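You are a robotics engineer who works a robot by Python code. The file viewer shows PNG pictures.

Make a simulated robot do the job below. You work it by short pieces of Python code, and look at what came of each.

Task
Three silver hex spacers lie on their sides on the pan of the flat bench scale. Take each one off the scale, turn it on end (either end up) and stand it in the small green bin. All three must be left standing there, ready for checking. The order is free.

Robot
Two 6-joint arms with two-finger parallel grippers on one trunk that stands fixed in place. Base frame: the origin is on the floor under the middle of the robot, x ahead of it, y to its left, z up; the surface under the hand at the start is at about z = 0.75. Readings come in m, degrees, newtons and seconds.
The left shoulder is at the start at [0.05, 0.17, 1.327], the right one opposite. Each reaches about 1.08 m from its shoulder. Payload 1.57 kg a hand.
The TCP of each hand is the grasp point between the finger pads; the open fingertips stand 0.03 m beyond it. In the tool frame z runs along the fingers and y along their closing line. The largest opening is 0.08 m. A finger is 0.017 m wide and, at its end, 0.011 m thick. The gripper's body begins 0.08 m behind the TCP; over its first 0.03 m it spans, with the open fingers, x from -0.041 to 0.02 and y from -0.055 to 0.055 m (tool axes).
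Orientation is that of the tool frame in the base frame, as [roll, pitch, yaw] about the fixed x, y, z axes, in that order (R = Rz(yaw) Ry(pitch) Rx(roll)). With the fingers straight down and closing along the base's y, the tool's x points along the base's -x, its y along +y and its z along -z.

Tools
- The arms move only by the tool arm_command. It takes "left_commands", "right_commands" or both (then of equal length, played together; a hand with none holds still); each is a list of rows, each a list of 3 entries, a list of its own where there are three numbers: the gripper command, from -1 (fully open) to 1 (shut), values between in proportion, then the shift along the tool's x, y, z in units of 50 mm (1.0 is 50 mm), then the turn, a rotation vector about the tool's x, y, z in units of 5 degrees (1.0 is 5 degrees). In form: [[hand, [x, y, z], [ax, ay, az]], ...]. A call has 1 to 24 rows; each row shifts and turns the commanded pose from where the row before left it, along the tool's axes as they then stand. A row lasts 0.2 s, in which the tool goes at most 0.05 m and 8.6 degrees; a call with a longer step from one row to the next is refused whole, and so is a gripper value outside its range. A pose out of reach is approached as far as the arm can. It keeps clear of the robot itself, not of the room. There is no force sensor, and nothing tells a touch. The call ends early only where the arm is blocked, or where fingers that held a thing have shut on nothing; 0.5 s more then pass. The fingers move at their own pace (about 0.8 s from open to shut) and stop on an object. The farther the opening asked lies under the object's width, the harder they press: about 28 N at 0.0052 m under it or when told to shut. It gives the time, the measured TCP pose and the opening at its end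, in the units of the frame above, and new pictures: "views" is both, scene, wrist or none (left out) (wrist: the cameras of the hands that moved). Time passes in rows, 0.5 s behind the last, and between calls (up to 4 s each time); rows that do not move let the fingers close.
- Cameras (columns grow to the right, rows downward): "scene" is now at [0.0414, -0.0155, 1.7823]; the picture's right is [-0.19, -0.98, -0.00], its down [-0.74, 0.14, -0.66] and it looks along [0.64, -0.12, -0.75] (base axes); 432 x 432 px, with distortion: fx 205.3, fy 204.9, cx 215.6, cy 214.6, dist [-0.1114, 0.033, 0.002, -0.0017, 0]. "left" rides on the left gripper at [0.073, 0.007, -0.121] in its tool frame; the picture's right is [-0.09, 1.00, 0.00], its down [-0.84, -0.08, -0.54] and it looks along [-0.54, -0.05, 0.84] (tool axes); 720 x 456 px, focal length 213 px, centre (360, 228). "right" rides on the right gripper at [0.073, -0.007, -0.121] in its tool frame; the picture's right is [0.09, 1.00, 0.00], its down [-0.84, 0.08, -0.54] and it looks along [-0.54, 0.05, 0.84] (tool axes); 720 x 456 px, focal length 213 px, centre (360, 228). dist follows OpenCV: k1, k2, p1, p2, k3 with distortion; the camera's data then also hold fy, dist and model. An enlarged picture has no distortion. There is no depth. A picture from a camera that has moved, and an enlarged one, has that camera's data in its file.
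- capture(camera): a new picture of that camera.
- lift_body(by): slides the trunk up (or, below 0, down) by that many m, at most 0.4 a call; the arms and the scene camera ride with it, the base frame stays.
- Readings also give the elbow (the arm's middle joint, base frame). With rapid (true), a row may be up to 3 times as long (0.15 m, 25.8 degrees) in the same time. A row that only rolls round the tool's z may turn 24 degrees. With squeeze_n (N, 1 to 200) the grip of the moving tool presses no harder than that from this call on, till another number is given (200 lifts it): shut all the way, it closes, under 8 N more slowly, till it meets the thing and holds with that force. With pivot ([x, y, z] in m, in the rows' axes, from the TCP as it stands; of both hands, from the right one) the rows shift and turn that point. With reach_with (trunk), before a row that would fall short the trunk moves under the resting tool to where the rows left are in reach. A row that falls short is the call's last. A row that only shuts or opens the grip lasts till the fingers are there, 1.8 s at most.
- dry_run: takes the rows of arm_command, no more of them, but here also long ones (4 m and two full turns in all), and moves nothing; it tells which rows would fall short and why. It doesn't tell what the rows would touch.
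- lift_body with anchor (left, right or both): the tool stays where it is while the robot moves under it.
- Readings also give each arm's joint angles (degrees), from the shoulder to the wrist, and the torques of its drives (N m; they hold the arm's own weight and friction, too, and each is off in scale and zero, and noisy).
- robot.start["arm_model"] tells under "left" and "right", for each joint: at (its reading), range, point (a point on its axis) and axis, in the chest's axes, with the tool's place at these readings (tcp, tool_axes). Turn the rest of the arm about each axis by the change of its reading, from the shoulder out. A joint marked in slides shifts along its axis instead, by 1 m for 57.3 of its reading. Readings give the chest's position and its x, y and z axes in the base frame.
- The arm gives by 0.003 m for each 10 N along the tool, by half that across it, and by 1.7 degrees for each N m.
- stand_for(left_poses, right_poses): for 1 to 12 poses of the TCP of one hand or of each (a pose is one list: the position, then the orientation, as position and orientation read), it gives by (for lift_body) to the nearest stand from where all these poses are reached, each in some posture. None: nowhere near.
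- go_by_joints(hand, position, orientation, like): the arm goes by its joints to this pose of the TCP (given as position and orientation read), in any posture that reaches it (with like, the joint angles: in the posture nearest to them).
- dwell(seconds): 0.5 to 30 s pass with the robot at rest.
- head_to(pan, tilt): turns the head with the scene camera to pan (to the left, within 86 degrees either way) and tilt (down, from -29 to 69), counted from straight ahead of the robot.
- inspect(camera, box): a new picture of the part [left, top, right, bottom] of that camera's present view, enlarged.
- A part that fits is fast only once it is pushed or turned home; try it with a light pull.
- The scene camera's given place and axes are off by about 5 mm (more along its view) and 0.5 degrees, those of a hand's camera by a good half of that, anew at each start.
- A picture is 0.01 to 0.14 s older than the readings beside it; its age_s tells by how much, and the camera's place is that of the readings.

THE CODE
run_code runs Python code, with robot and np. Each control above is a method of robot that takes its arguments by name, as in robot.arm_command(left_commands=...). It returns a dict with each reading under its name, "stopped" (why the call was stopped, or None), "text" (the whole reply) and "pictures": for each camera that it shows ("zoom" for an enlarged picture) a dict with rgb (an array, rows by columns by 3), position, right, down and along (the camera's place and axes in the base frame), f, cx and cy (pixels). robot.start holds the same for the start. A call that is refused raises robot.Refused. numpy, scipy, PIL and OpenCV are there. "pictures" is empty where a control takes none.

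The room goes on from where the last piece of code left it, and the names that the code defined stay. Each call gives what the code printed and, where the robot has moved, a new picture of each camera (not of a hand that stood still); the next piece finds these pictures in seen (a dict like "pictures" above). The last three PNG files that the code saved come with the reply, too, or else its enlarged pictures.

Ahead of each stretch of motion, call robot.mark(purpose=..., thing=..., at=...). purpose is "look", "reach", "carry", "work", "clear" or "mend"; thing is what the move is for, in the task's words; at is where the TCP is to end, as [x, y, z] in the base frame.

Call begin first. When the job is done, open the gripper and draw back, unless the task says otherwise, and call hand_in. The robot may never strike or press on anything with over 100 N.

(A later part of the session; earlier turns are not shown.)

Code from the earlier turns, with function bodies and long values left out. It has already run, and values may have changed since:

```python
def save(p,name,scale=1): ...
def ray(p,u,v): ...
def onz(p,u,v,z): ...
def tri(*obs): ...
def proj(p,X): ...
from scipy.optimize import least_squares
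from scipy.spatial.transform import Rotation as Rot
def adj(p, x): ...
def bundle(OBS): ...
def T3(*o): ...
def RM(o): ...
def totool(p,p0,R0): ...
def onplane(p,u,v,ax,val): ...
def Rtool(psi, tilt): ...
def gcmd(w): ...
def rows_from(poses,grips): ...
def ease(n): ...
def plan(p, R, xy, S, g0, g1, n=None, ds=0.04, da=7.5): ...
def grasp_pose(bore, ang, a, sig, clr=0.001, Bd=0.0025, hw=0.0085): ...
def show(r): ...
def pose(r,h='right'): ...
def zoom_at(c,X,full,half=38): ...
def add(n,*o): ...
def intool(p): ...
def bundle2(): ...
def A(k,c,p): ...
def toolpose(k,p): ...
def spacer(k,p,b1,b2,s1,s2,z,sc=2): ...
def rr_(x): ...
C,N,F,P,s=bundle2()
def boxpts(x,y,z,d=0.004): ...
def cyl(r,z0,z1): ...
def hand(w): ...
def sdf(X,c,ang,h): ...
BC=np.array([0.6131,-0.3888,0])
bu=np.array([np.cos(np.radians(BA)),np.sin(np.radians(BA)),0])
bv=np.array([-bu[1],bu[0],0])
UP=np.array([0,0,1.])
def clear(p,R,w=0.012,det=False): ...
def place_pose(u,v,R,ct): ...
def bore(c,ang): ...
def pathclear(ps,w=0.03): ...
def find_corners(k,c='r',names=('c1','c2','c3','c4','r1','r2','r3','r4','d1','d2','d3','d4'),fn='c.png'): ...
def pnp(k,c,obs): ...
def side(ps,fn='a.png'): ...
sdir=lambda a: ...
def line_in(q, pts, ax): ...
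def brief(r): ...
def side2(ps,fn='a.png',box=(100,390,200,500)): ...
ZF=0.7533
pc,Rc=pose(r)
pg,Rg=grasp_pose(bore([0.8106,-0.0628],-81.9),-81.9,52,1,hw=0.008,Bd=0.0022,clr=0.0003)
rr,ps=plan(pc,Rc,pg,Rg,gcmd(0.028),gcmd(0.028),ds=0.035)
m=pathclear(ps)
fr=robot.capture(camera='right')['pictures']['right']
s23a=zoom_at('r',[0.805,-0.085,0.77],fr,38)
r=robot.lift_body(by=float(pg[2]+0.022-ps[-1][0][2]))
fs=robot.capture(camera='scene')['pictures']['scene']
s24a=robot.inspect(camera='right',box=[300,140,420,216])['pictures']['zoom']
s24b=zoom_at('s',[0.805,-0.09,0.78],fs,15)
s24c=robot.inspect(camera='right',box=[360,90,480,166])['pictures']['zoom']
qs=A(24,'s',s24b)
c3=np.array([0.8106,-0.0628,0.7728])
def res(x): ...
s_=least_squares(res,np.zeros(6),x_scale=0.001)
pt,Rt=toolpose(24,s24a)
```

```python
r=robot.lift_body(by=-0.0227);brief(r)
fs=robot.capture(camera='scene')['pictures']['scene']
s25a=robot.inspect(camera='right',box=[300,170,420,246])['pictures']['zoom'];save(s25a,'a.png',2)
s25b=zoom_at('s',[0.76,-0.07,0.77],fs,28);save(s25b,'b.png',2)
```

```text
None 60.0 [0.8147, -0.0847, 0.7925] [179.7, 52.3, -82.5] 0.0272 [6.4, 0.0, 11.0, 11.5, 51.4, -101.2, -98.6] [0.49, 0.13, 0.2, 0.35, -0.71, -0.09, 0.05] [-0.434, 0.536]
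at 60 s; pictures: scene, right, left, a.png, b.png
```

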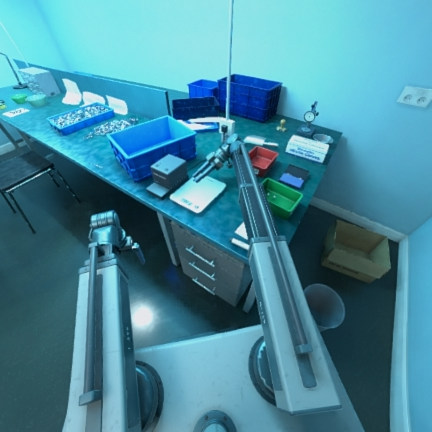

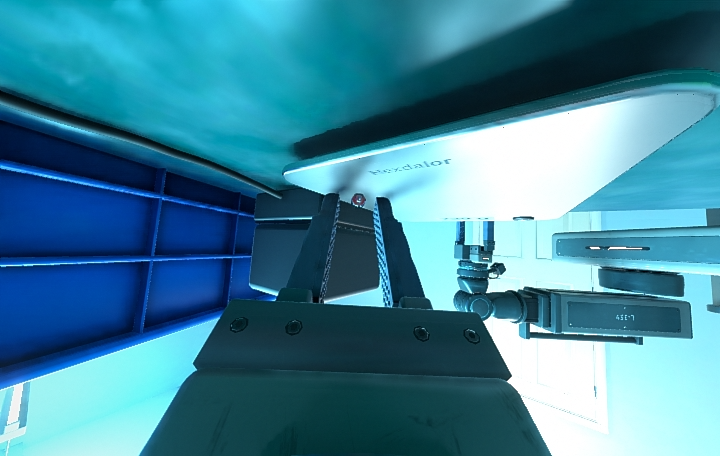

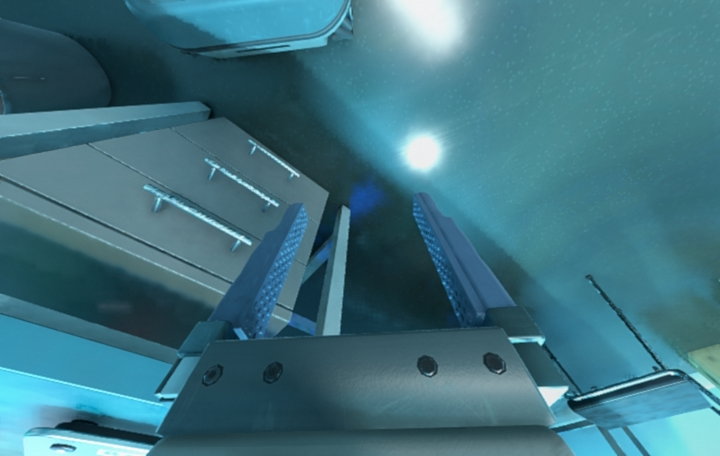

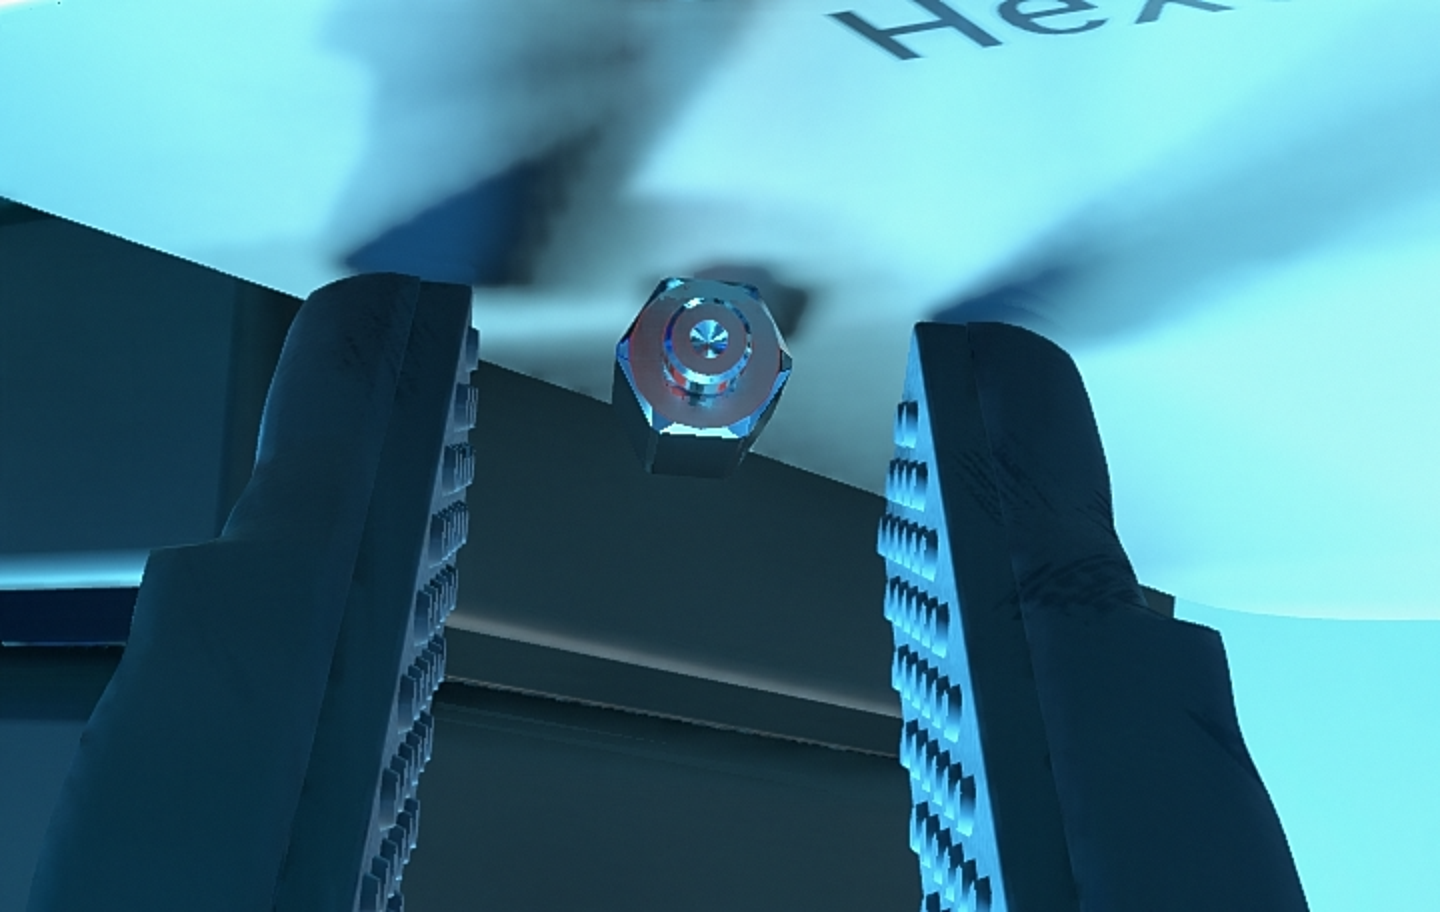

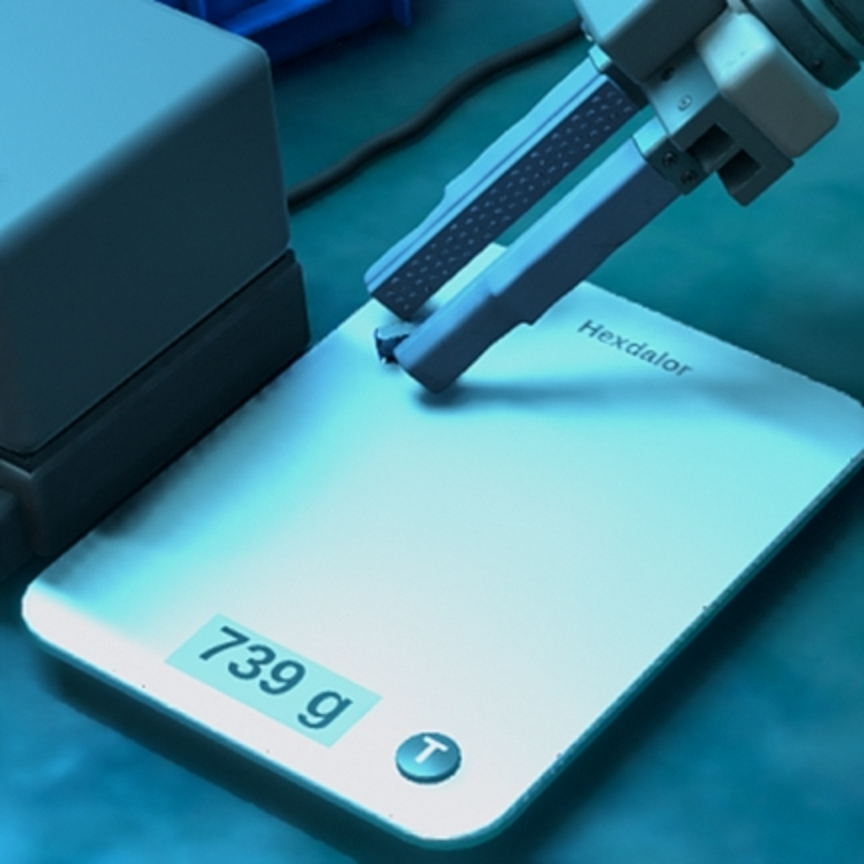

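```python
r=robot.lift_body(by=0.0009);brief(r)
s26b=zoom_at('s',[0.76,-0.07,0.77],fs,28);save(s26b,'c.png',1)
r=robot.arm_command(right_commands=[[gcmd(0.020),[0,0.0008/0.05,0],[0,0,0]],[1,[0,0,0],[0,0,0]]],views='none');brief(r)
s27a=robot.inspect(camera='right',box=[300,170,420,246])['pictures']['zoom'];save(s27a,'a.png',2)
s27b=zoom_at('s',[0.805,-0.09,0.78],fs,15);save(s27b,'b.png',2)
```

```text
None 60.5 [0.8147, -0.0848, 0.7926] [179.5, 52.1, -82.6] 0.0272 [6.4, 0.0, 11.0, 11.5, 51.2, -101.2, -98.6] [-0.61, 0.14, -0.14, -0.31, 0.05, -0.04, 0.1] [-0.435, 0.535]
None 61.7 [0.8145, -0.0858, 0.7923] [179.6, 52.1, -82.6] 0.0099 [6.4, 0.0, 11.0, 11.5, 51.2, -101.2, -98.6] [-0.43, 0.13, -1.36, -1.25, 0.19, -0.19, 0.02] [-0.435, 0.535]
at 62 s; pictures: scene, right, c.png, a.png, b.png
```

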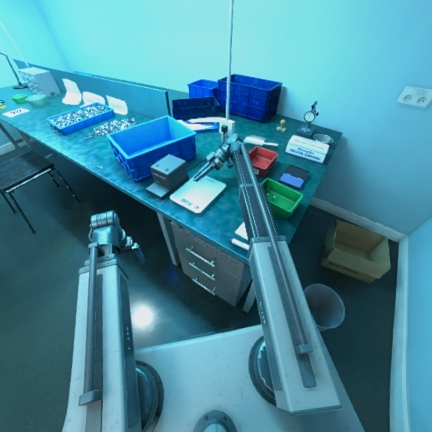

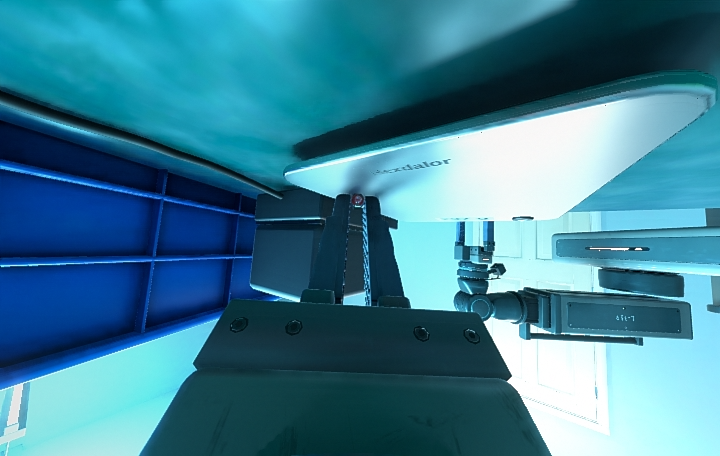

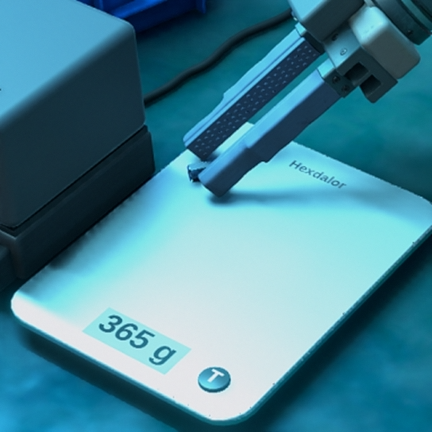

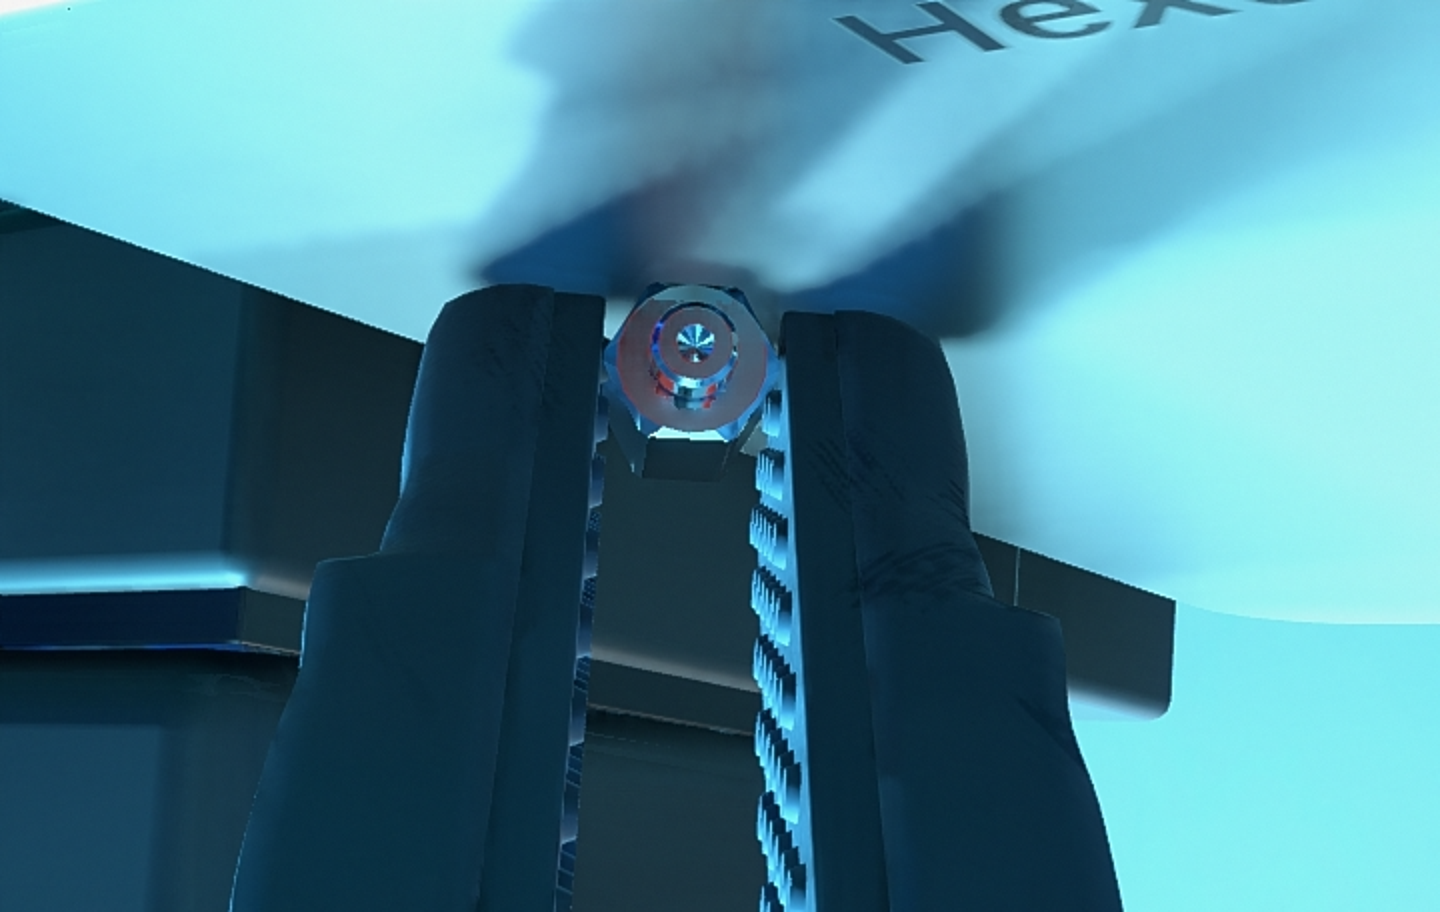

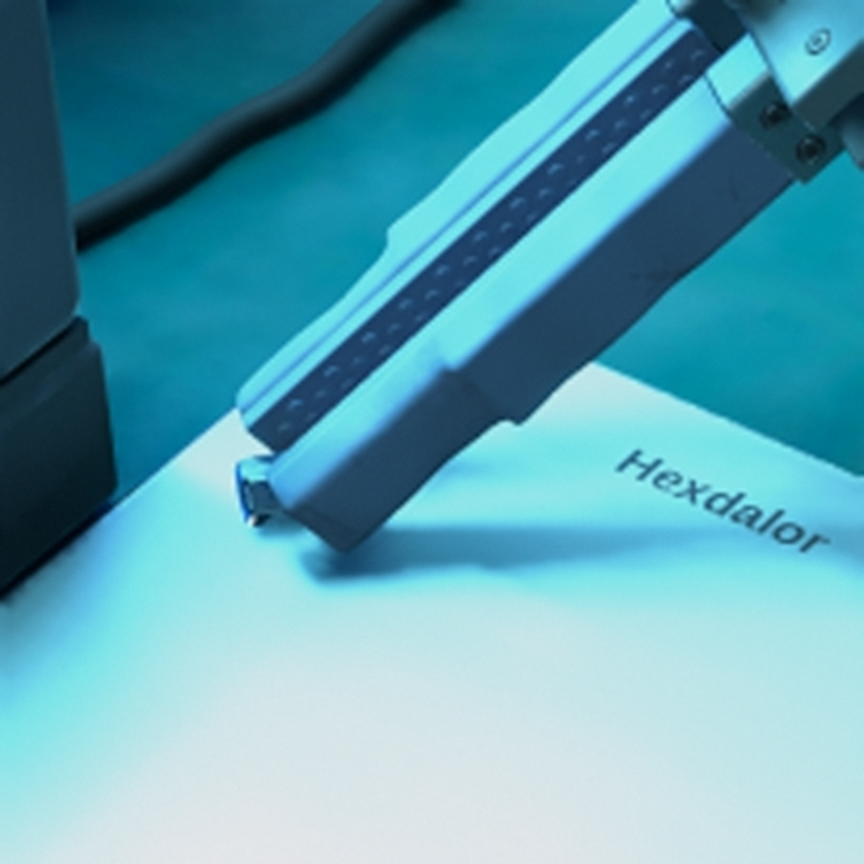

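```python
pnp(27,'s',{'H':(s27b,636/2,467/2),'o':(s27b,789/2,532/2)})
qs=A(27,'s',s27b)
def res(x):
    N[(27,'r')]=x;pt,Rt=toolpose(27,s27a);q=A(27,'r',s27a)
    return np.r_[x/([.0015]*3+[.003]*3),(proj(q,P['prn_face'])-[693/2,362/2])/0.8,(proj(qs,pt+Rt@[-0.008,-0.006,0.0297])-[247/2,426/2])]
s_=least_squares(res,np.zeros(6),x_scale=0.001);print(res(s_.x))
pt,Rt=toolpose(27,s27a);print('tool',pt,Rot.from_matrix(Rt).as_euler('xyz',degrees=True))
for n,x in(('A',0.008),('B',-0.008)):
    X=pt+Rt@[x,0,0.03];print(n,X,'along',(X-c3)@sdir(-81.9)+0.0085,'lat',(X-c3)@sdir(8.1))
ct3=Rt.T@(c3-pt);ct3[1]=0;sa3=Rt.T@sdir(-82.3);print(ct3,sa3)
Rp3=Rtool(221,37.9);pp3=place_pose(-0.040,-0.012,Rp3,ct3);print(clear(pp3,Rp3,0.028,True))
pc,Rc=pose(r)
for lift in (0.14,0.15,0.16):
    rr,ps=plan(pc+lift*UP,Rc,pp3,Rp3,1,1,da=6.2);print(lift,len(rr),pathclear(ps,0.012))
print(robot.dry_run(right_commands=rr)['text'])
```

```text
pnp [ 0.      0.0001  0.0001 -0.0002  0.0003  0.0005] {'H': [0.8, -0.8], 'o': [-0.7, 0.8]}
[ 0.891  -0.1085  0.3835 -0.1762  0.1006  0.061   0.7028 -0.6697  1.2041
  2.6516]
tool [ 0.814  -0.0862  0.793 ] [179.4749  52.0867 -82.741 ]
A [ 0.8114 -0.0676  0.7682] along 0.01338380265857607 lat 0.00010158436503300161
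B [ 0.8101 -0.0579  0.7809] along 0.0035533691020156154 lat 0.0002458804437287085
[0.0014 0.     0.031 ] [ 0.6145 -0.0005 -0.789 ]
{'bin': {'fing': 0.0152, 'body': 0.0144, 'cam': 0.0883}, 'table': {'fing': 0.0065, 'body': 0.0734, 'cam': 0.1424}, 'sp': {'fing': 0.0179, 'body': 0.0488, 'cam': 0.1164}}
0.14 19 {'bin': 0.0137}
0.15 19 {'bin': 0.0234}
0.16 19 {'bin': 0.0332}
every row is in reach
at 62 s; pictures: scene
```

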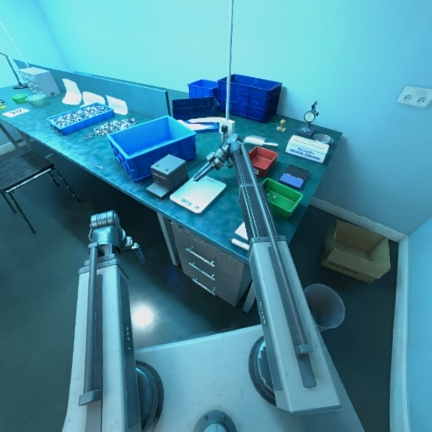

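```python
robot.mark(purpose='carry',thing='silver hex spacer (third) to the small green bin',at=list(map(float,pp3)))
r=robot.lift_body(by=0.153);brief(r)
s28a=robot.inspect(camera='right',box=[300,170,420,246])['pictures']['zoom']
assert r['right_grip_width']>0.008
pc,Rc=pose(r);pc[:2]=(pc[:2]+2*np.array([0.8137,-0.0855]))/3
rr,ps=plan(pc,Rc,pp3,Rp3,1,1,da=6.0);m=pathclear(ps,0.012);print(len(rr),m);assert min(m.values(),default=1)>0.018
r=robot.arm_command(right_commands=rr,views='both');brief(r);print('want',ps[-1][0],Rot.from_matrix(Rp3).as_euler('xyz',degrees=True),pp3)
fs=r['pictures']['scene'];p,R=pose(r)
s29a=robot.inspect(camera='right',box=[300,170,420,246])['pictures']['zoom'];side([s27a,s28a,s29a])
s29b=zoom_at('s',p+R@ct3-0.04*UP,fs,36);save(s29b,'b.png',2)
ob=find_corners(29,names=('c1','c2','c3','c4','r1','r2','r3','r4'));pnp(29,'r',ob)
pt,Rt=toolpose(29,s29a);print('tool',pt,Rot.from_matrix(Rt).as_euler('xyz',degrees=True));cs=pt+Rt@ct3;print('spacer',cs,'bottom',cs[2]-0.0085,'uv',(cs-BC)@bu,(cs-BC)@bv,'axis',Rt@sa3)
```

```text
None 64.0 [0.8143, -0.0857, 0.9452] [179.5, 52.0, -82.7] 0.0099 [6.3, 0.0, 11.0, 11.5, 51.1, -101.2, -98.6] [-0.18, 0.13, -0.35, -0.24, 0.83, -0.16, 0.0] [-0.588, 0.382]
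19 {'bin': 0.0265}
None 68.2 [0.6064, -0.4118, 0.907] [-179.7, -37.8, -138.9] 0.0099 [13.1, 0.0, 7.6, 8.1, -32.2, -110.6, -60.3] [-0.26, 0.13, 0.23, 0.3, -0.61, -0.39, -0.03] [-0.588, 0.382]
want [ 0.6055 -0.4105  0.907 ] [-180.   -37.9 -139. ] [ 0.6055 -0.4105  0.7854]
pnp [-0.0003 -0.0001  0.0003 -0.0028 -0.0012 -0.0018] {'c1': [-0.7, -1.3], 'c2': [-1.8, 0.7], 'c3': [-1.4, 1.4], 'c4': [1.4, -0.3], 'r1': [13.5, -17.3], 'r2': [-14.0, -5.7], 'r3': [-0.2, 3.2], 'r4': [16.0, 0.6]}
tool [ 0.6069 -0.4118  0.9066] [-179.7037  -37.6918 -138.8165]
spacer [ 0.5919 -0.4252  0.8829] bottom 0.8744123622925802 uv -0.03971429508017941 -0.014097337378684795 axis [-0.0053  0.0002  1.    ]
at 68 s; pictures: scene, right, left, a.png, b.png, c.png
```

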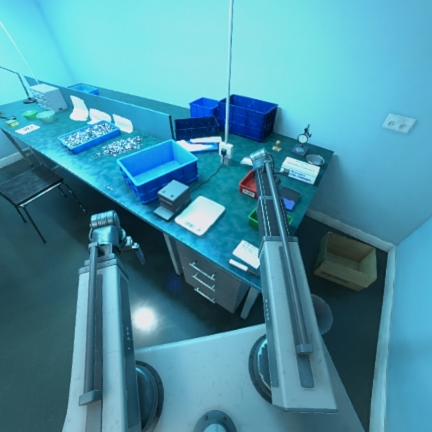

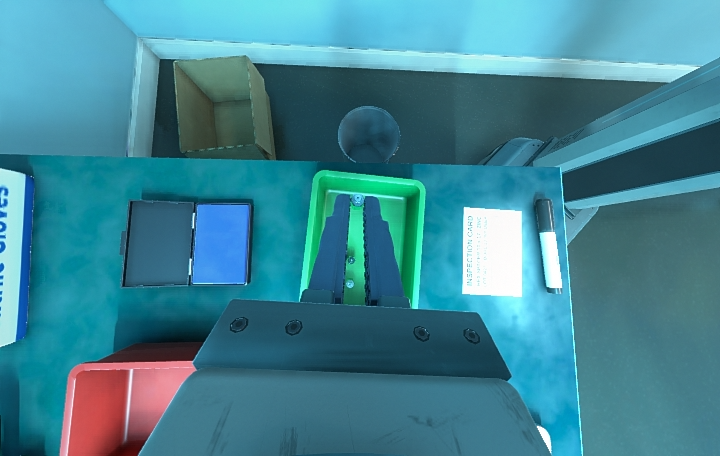

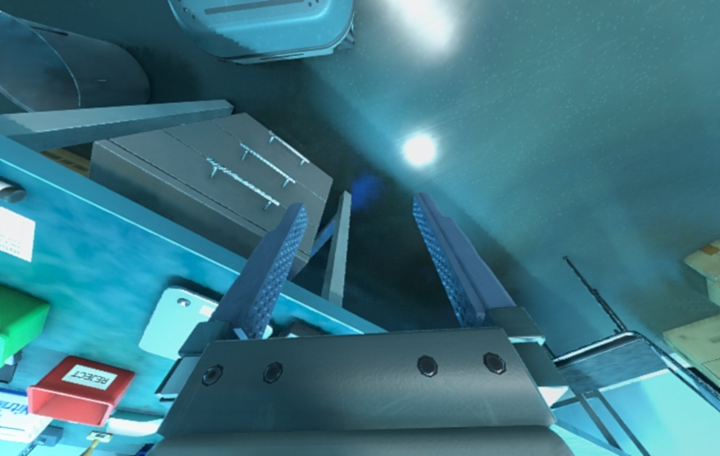

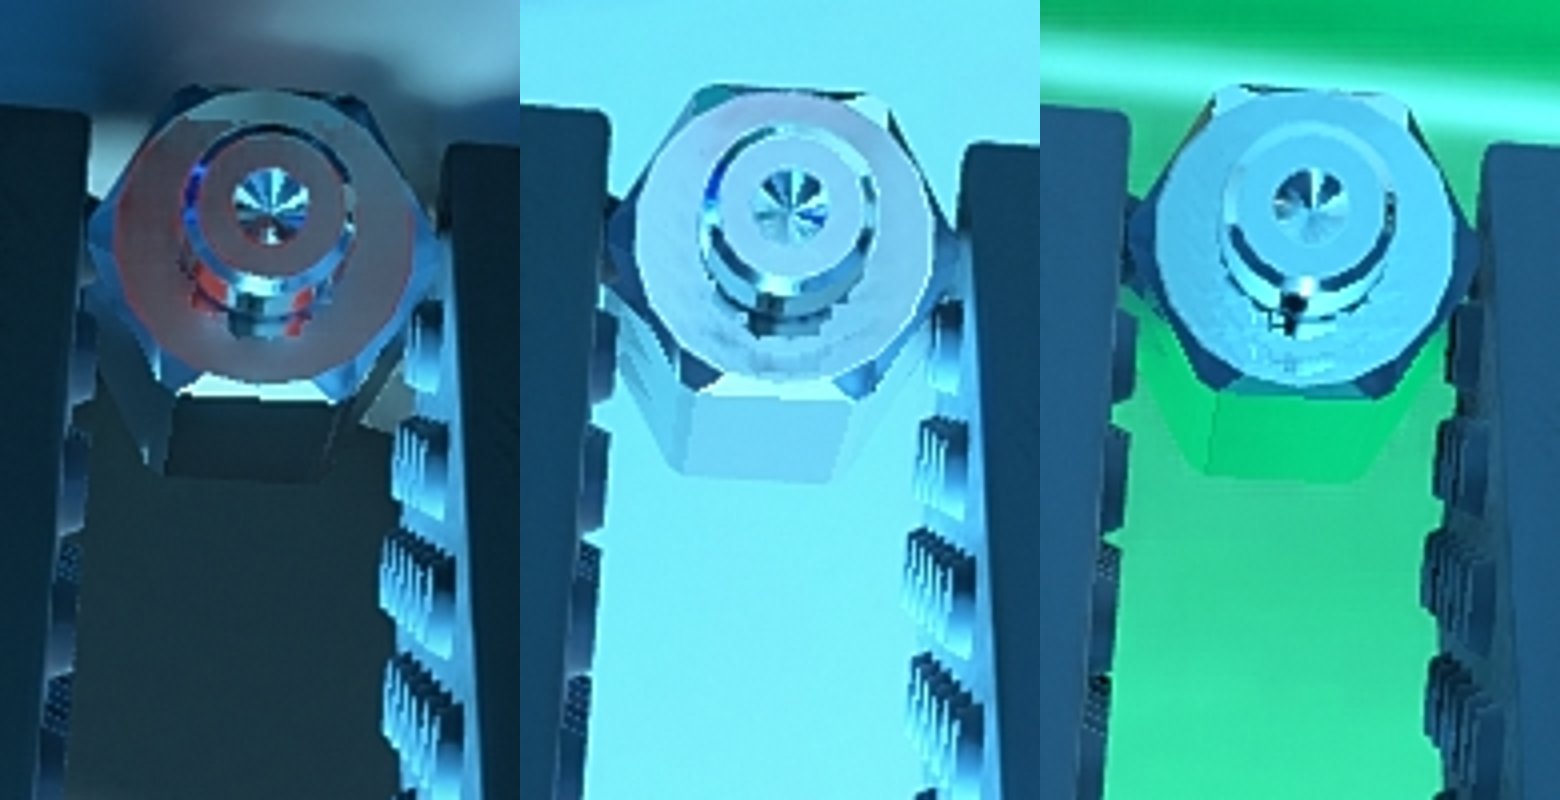

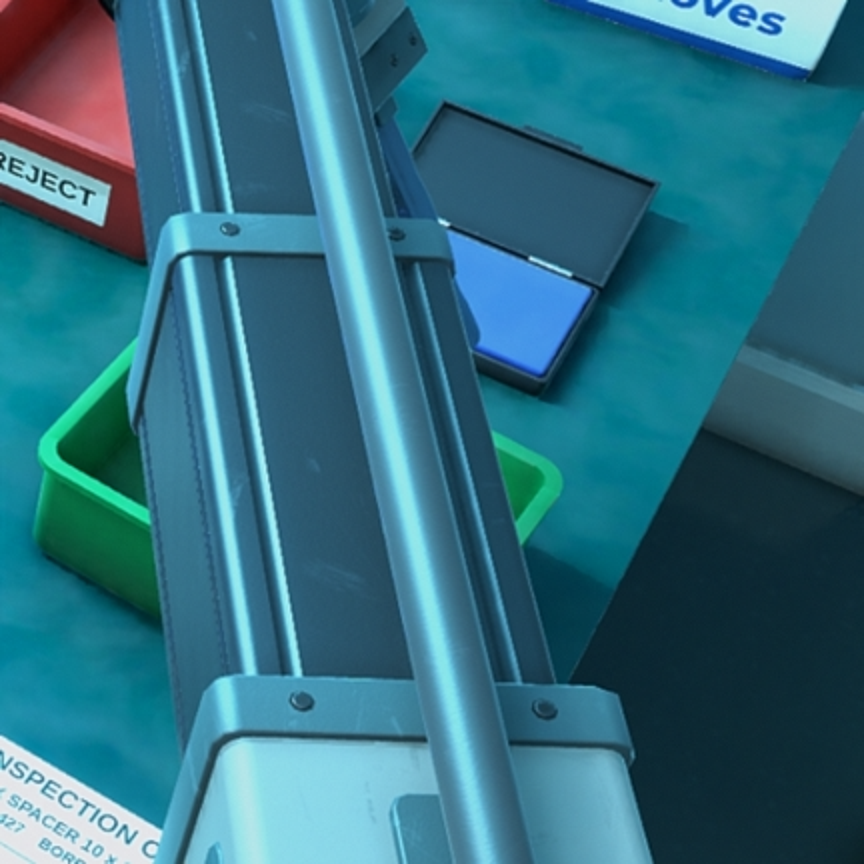

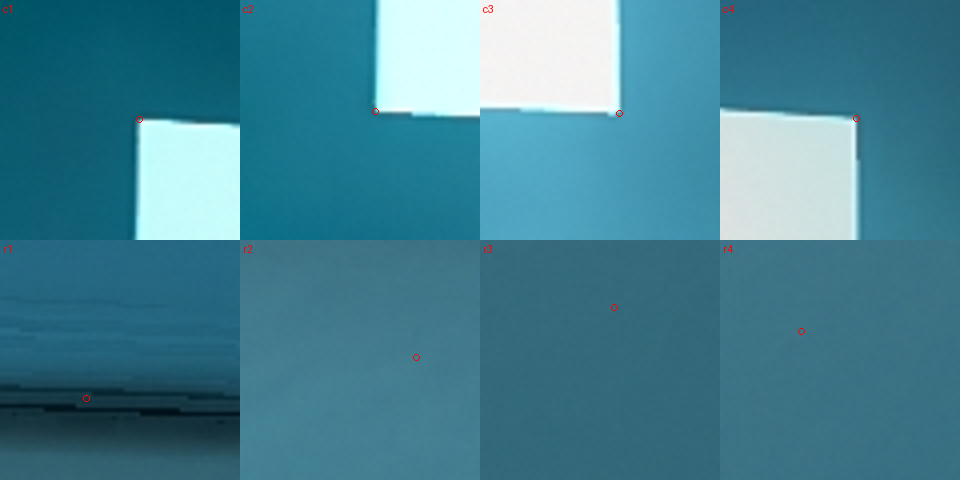

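```python
pnp(29,'r',{k:v for k,v in ob.items() if k[0]=='c'})
pt,Rt=toolpose(29,s29a);cs=pt+Rt@ct3;print('tool',pt,'bottom',cs[2]-0.0085,'uv',(cs-BC)@bu,(cs-BC)@bv)
dz=ZF-(0.5*(cs[2]-0.0085)+0.5*0.8748);print(dz,clear(pt+dz*UP,Rt,0.028,True));assert -0.1225<dz<-0.119
r=robot.lift_body(by=float(dz));brief(r)
s30a=robot.inspect(camera='right',box=[270,150,450,310])['pictures']['zoom'];save(s30a,'a.png',2)
```

```text
pnp [-0.0009  0.0002 -0.0005 -0.0005 -0.0008 -0.    ] {'c1': [-0.5, -0.3], 'c2': [0.3, 0.3], 'c3': [-0.3, 0.2], 'c4': [0.3, -0.1]}
tool [ 0.6074 -0.4122  0.9074] bottom 0.8751973179517168 uv -0.03965093396144474 -0.014685211317543058
-0.12169865897585852 {'bin': {'fing': 0.0127, 'body': 0.0149, 'cam': 0.0881}, 'table': {'fing': 0.0067, 'body': 0.0735, 'cam': 0.1427}, 'sp': {'fing': 0.0178, 'body': 0.0491, 'cam': 0.1167}}
None 70.1 [0.6063, -0.412, 0.7854] [-179.7, -37.9, -138.9] 0.0099 [13.1, 0.0, 7.6, 8.1, -32.3, -110.8, -60.3] [0.18, 0.14, -0.26, -0.15, -0.46, -0.24, 0.02] [-0.466, 0.504]
at 70 s; pictures: scene, right, left, a.png
```

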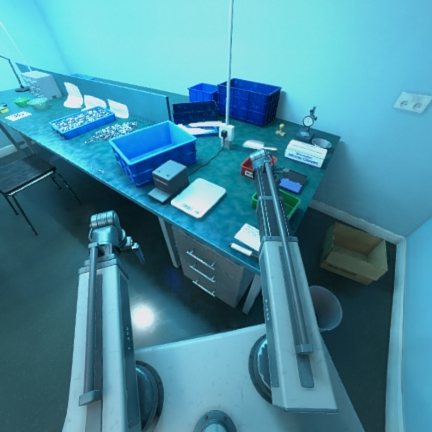

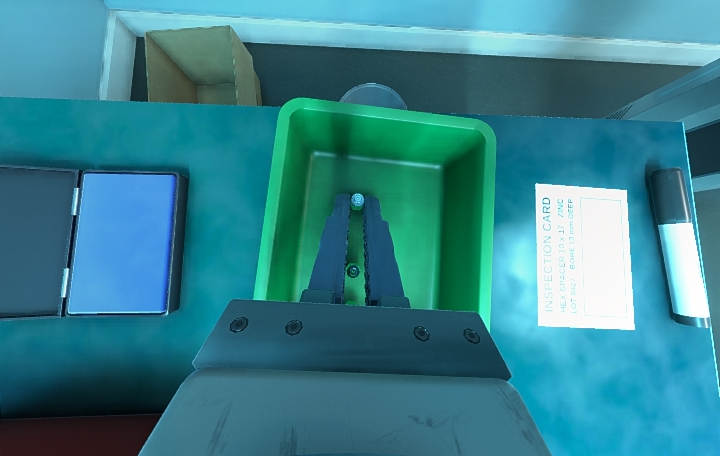

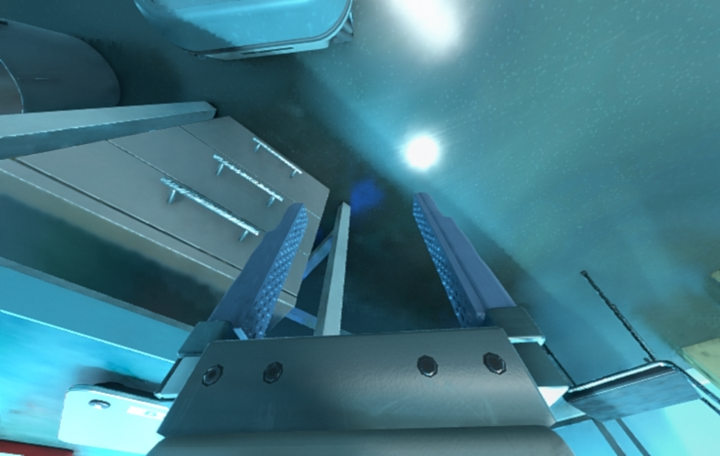

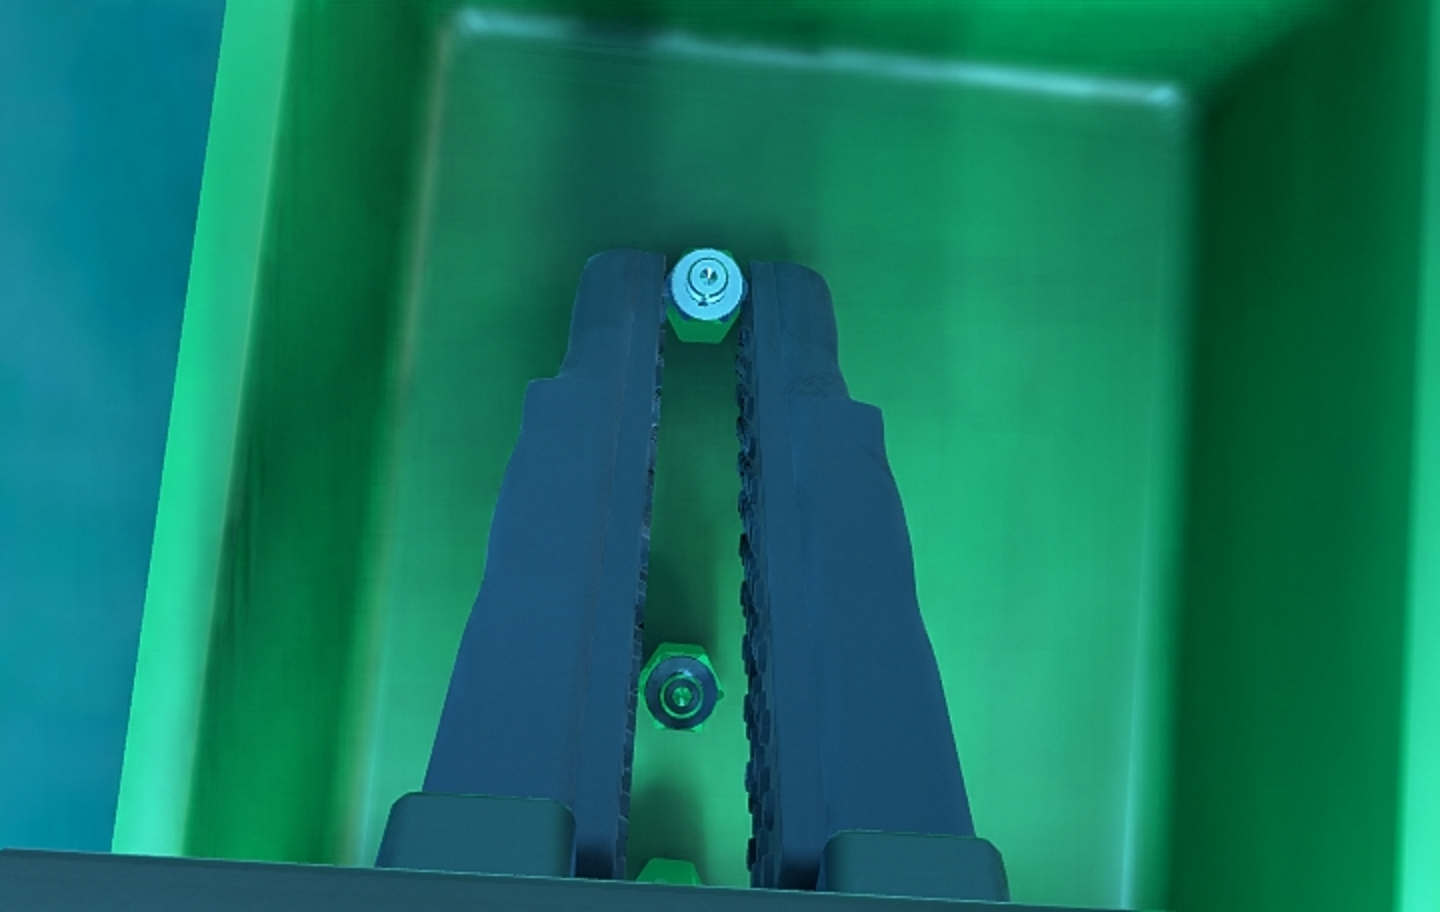

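```python
r=robot.lift_body(by=-0.0008);brief(r)
```

```text
None 70.5 [0.6061, -0.4119, 0.7851] [-179.8, -37.8, -138.9] 0.0099 [13.1, 0.0, 7.6, 8.1, -32.2, -110.7, -60.3] [0.27, 0.13, -0.58, -0.51, -0.42, -0.23, 0.04] [-0.465, 0.505]
at 71 s; pictures: scene
```

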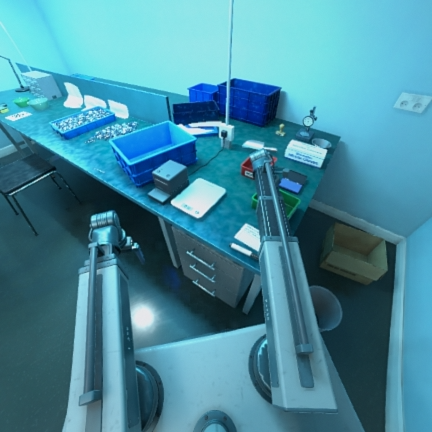

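```python
r=robot.lift_body(by=-0.0007);brief(r)
s31a=robot.inspect(camera='right',box=[300,170,420,246])['pictures']['zoom'];side([s29a,s31a])
```

```text
None 71.0 [0.6061, -0.4119, 0.7851] [-179.8, -37.8, -138.9] 0.0099 [13.1, 0.0, 7.6, 8.1, -32.2, -110.7, -60.3] [-0.26, 0.13, 0.05, 0.33, -0.47, -0.28, 0.0] [-0.465, 0.505]
at 71 s; pictures: scene, a.png
```

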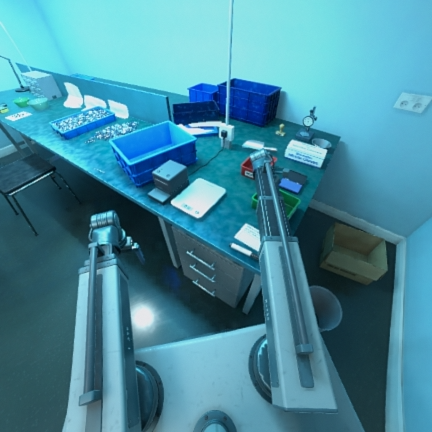

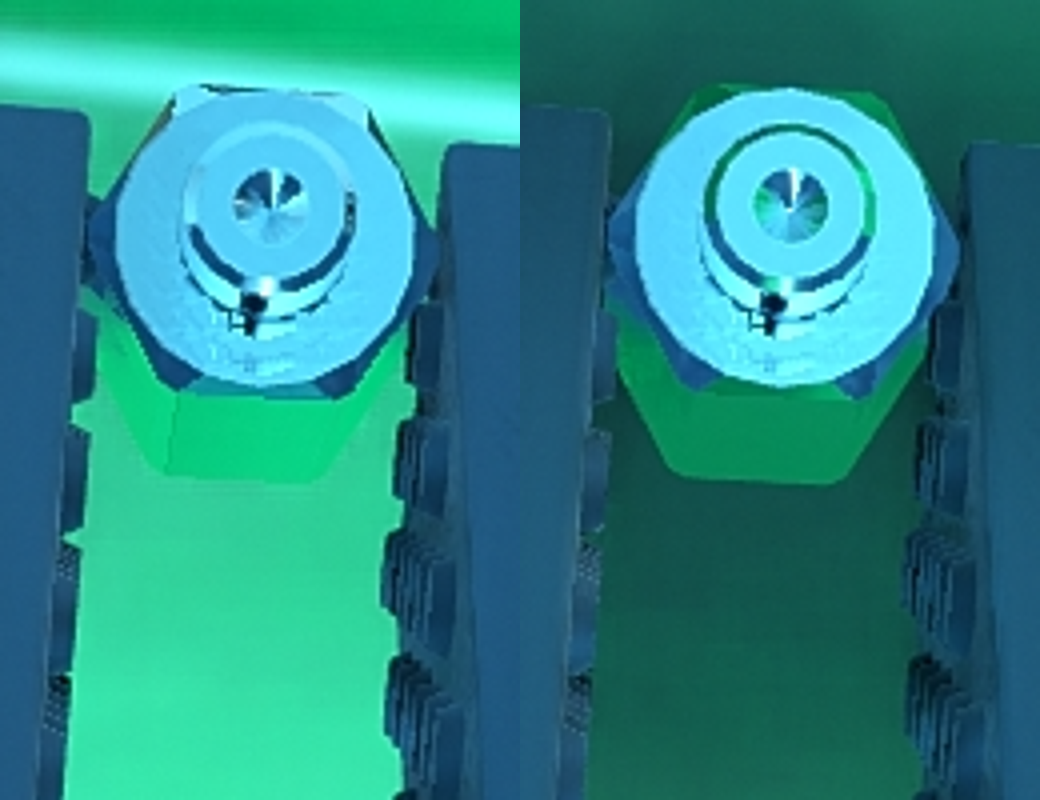

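```python
s31c=robot.inspect(camera='right',box=[270,150,450,310])['pictures']['zoom']
ob=find_corners(31,names=('c1','c2','c3','c4'));pnp(31,'r',ob)
pt,Rt=toolpose(31,s31a);cs=pt+Rt@ct3;print('tool',pt,'bottom',cs[2]-0.0085)
def edge(p,row0,row1,c0,c1):
    g=p['rgb'][row0:row1,c0:c1,1].astype(float)-p['rgb'][row0:row1,c0:c1,2];d=np.abs(np.diff(g,axis=1))**3
    return c0+((d*np.arange(d.shape[1])).sum(1)/d.sum(1)).mean()
print(edge(s30a,100,400,45,112),edge(s31c,100,400,45,112))
s31d=robot.inspect(camera='right',box=[295,235,415,311])['pictures']['zoom']
save(s31a,'a.png',2);save(s31d,'b.png',2)
```

```text
pnp [-0.0015 -0.0008 -0.0007  0.001   0.0008 -0.0019] {'c1': [-0.4, -0.3], 'c2': [-0.3, 0.5], 'c3': [0.2, -0.7], 'c4': [0.4, 0.3]}
tool [ 0.6069 -0.4123  0.7851] bottom 0.7529291454816804
78.42535632774579 77.26522785362809
at 71 s; pictures: c.png, a.png, b.png
```

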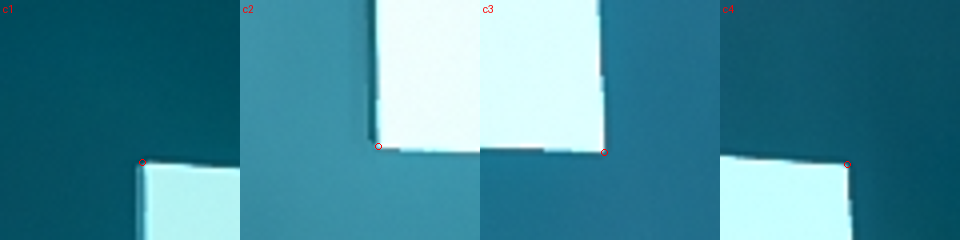

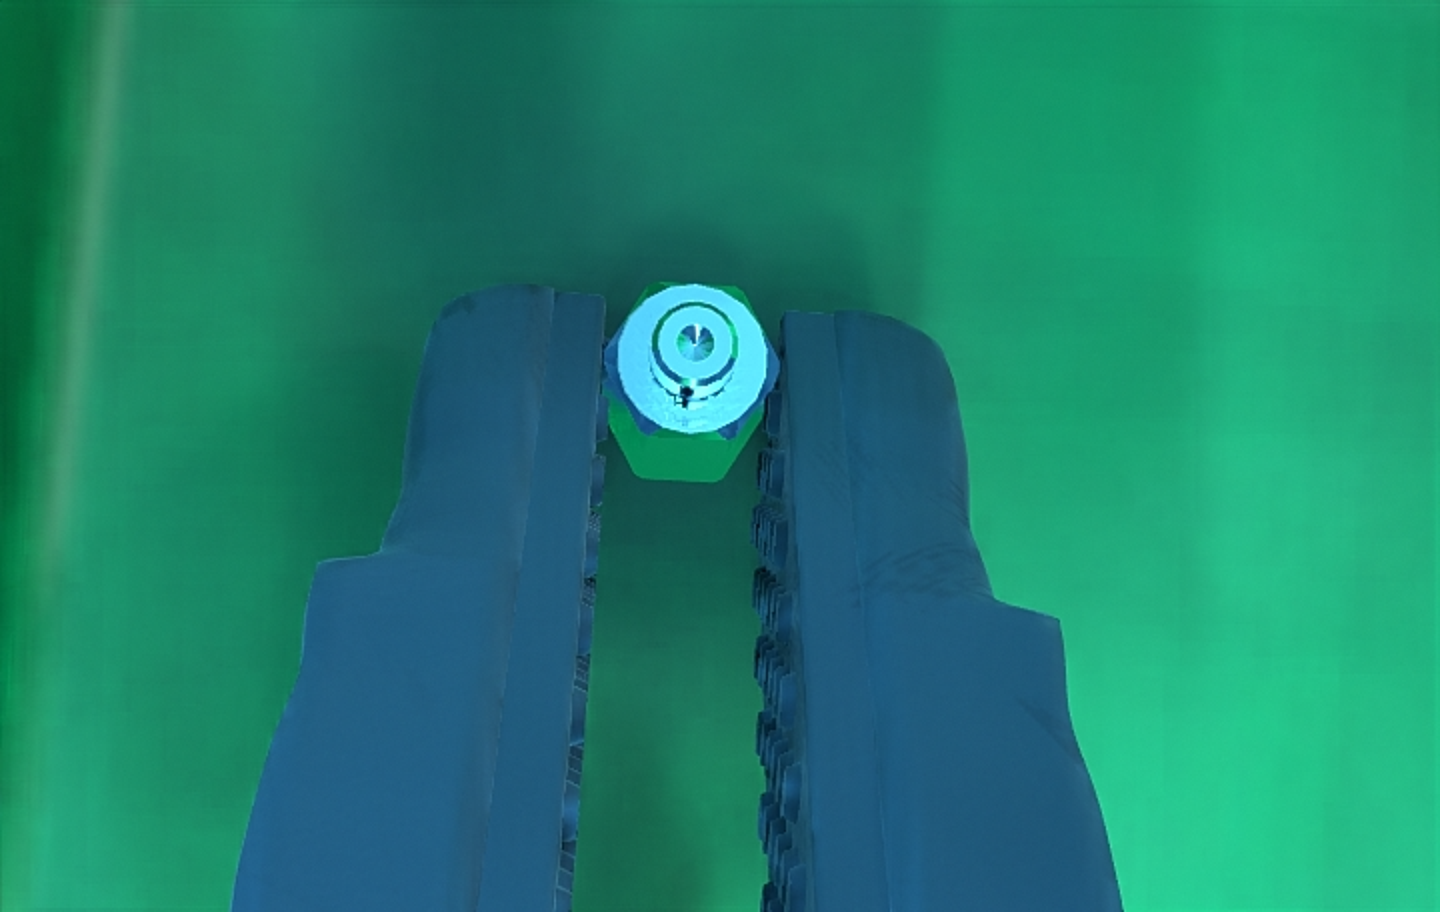

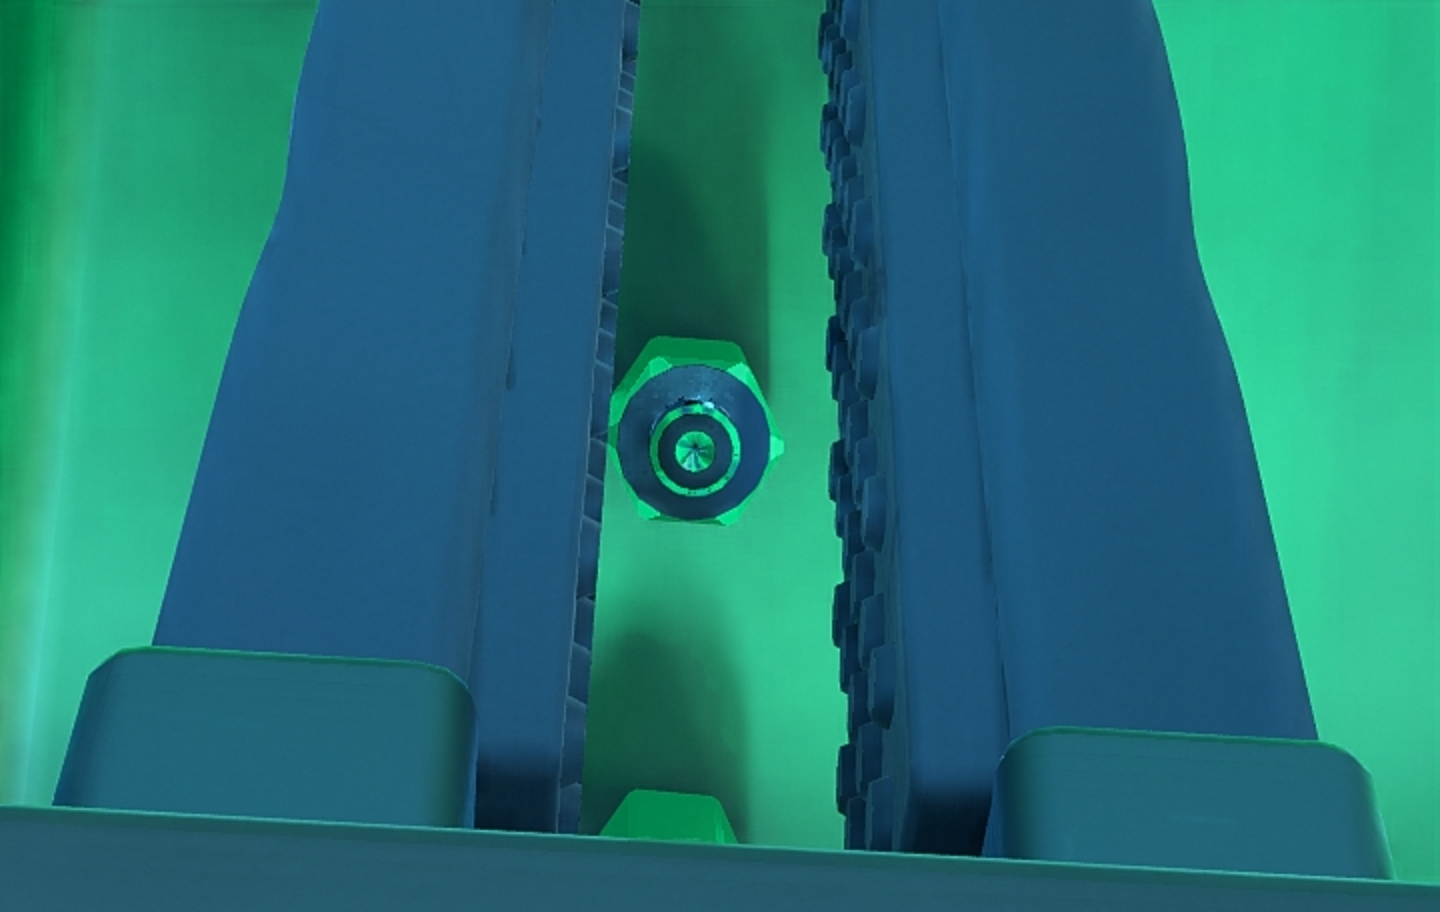

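```python
r=robot.lift_body(by=-0.0012);brief(r)
```

```text
None 71.8 [0.6053, -0.4115, 0.7853] [-179.5, -38.4, -139.0] 0.0099 [13.0, 0.0, 7.6, 8.1, -32.7, -111.0, -60.3] [-0.75, 0.13, -1.08, -0.98, 1.25, 0.23, -0.01] [-0.463, 0.507]
at 72 s; pictures: scene
```

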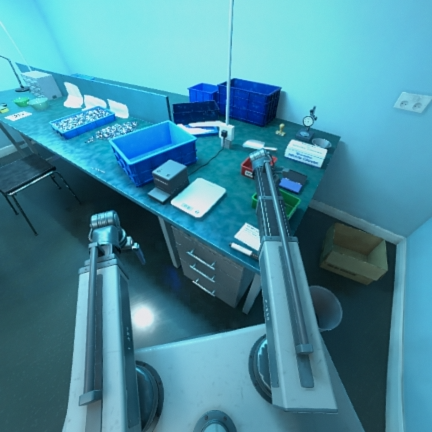

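```python
r=robot.lift_body(by=0.001);brief(r)
robot.mark(purpose='clear',thing='silver hex spacers standing in the small green bin',at=[0.606,-0.412,0.985])
r=robot.arm_command(right_commands=[[gcmd(0.028),[0,0,0],[0,0,0]]],views='none');brief(r)
s32a=robot.inspect(camera='right',box=[270,150,450,310])['pictures']['zoom'];save(s32a,'a.png',2)
```

```text
None 72.6 [0.6052, -0.4116, 0.7854] [-179.6, -38.2, -138.9] 0.0099 [13.0, 0.0, 7.6, 8.1, -32.5, -110.9, -60.3] [-0.39, 0.14, -0.84, -0.91, 0.61, 0.05, 0.02] [-0.464, 0.506]
None 73.3 [0.6062, -0.4118, 0.7847] [179.9, -37.7, -138.7] 0.0281 [13.1, 0.0, 7.6, 8.1, -32.1, -110.8, -60.5] [0.19, 0.12, -0.29, -0.1, -0.45, -0.25, 0.03] [-0.464, 0.506]
at 73 s; pictures: scene, right, a.png
```

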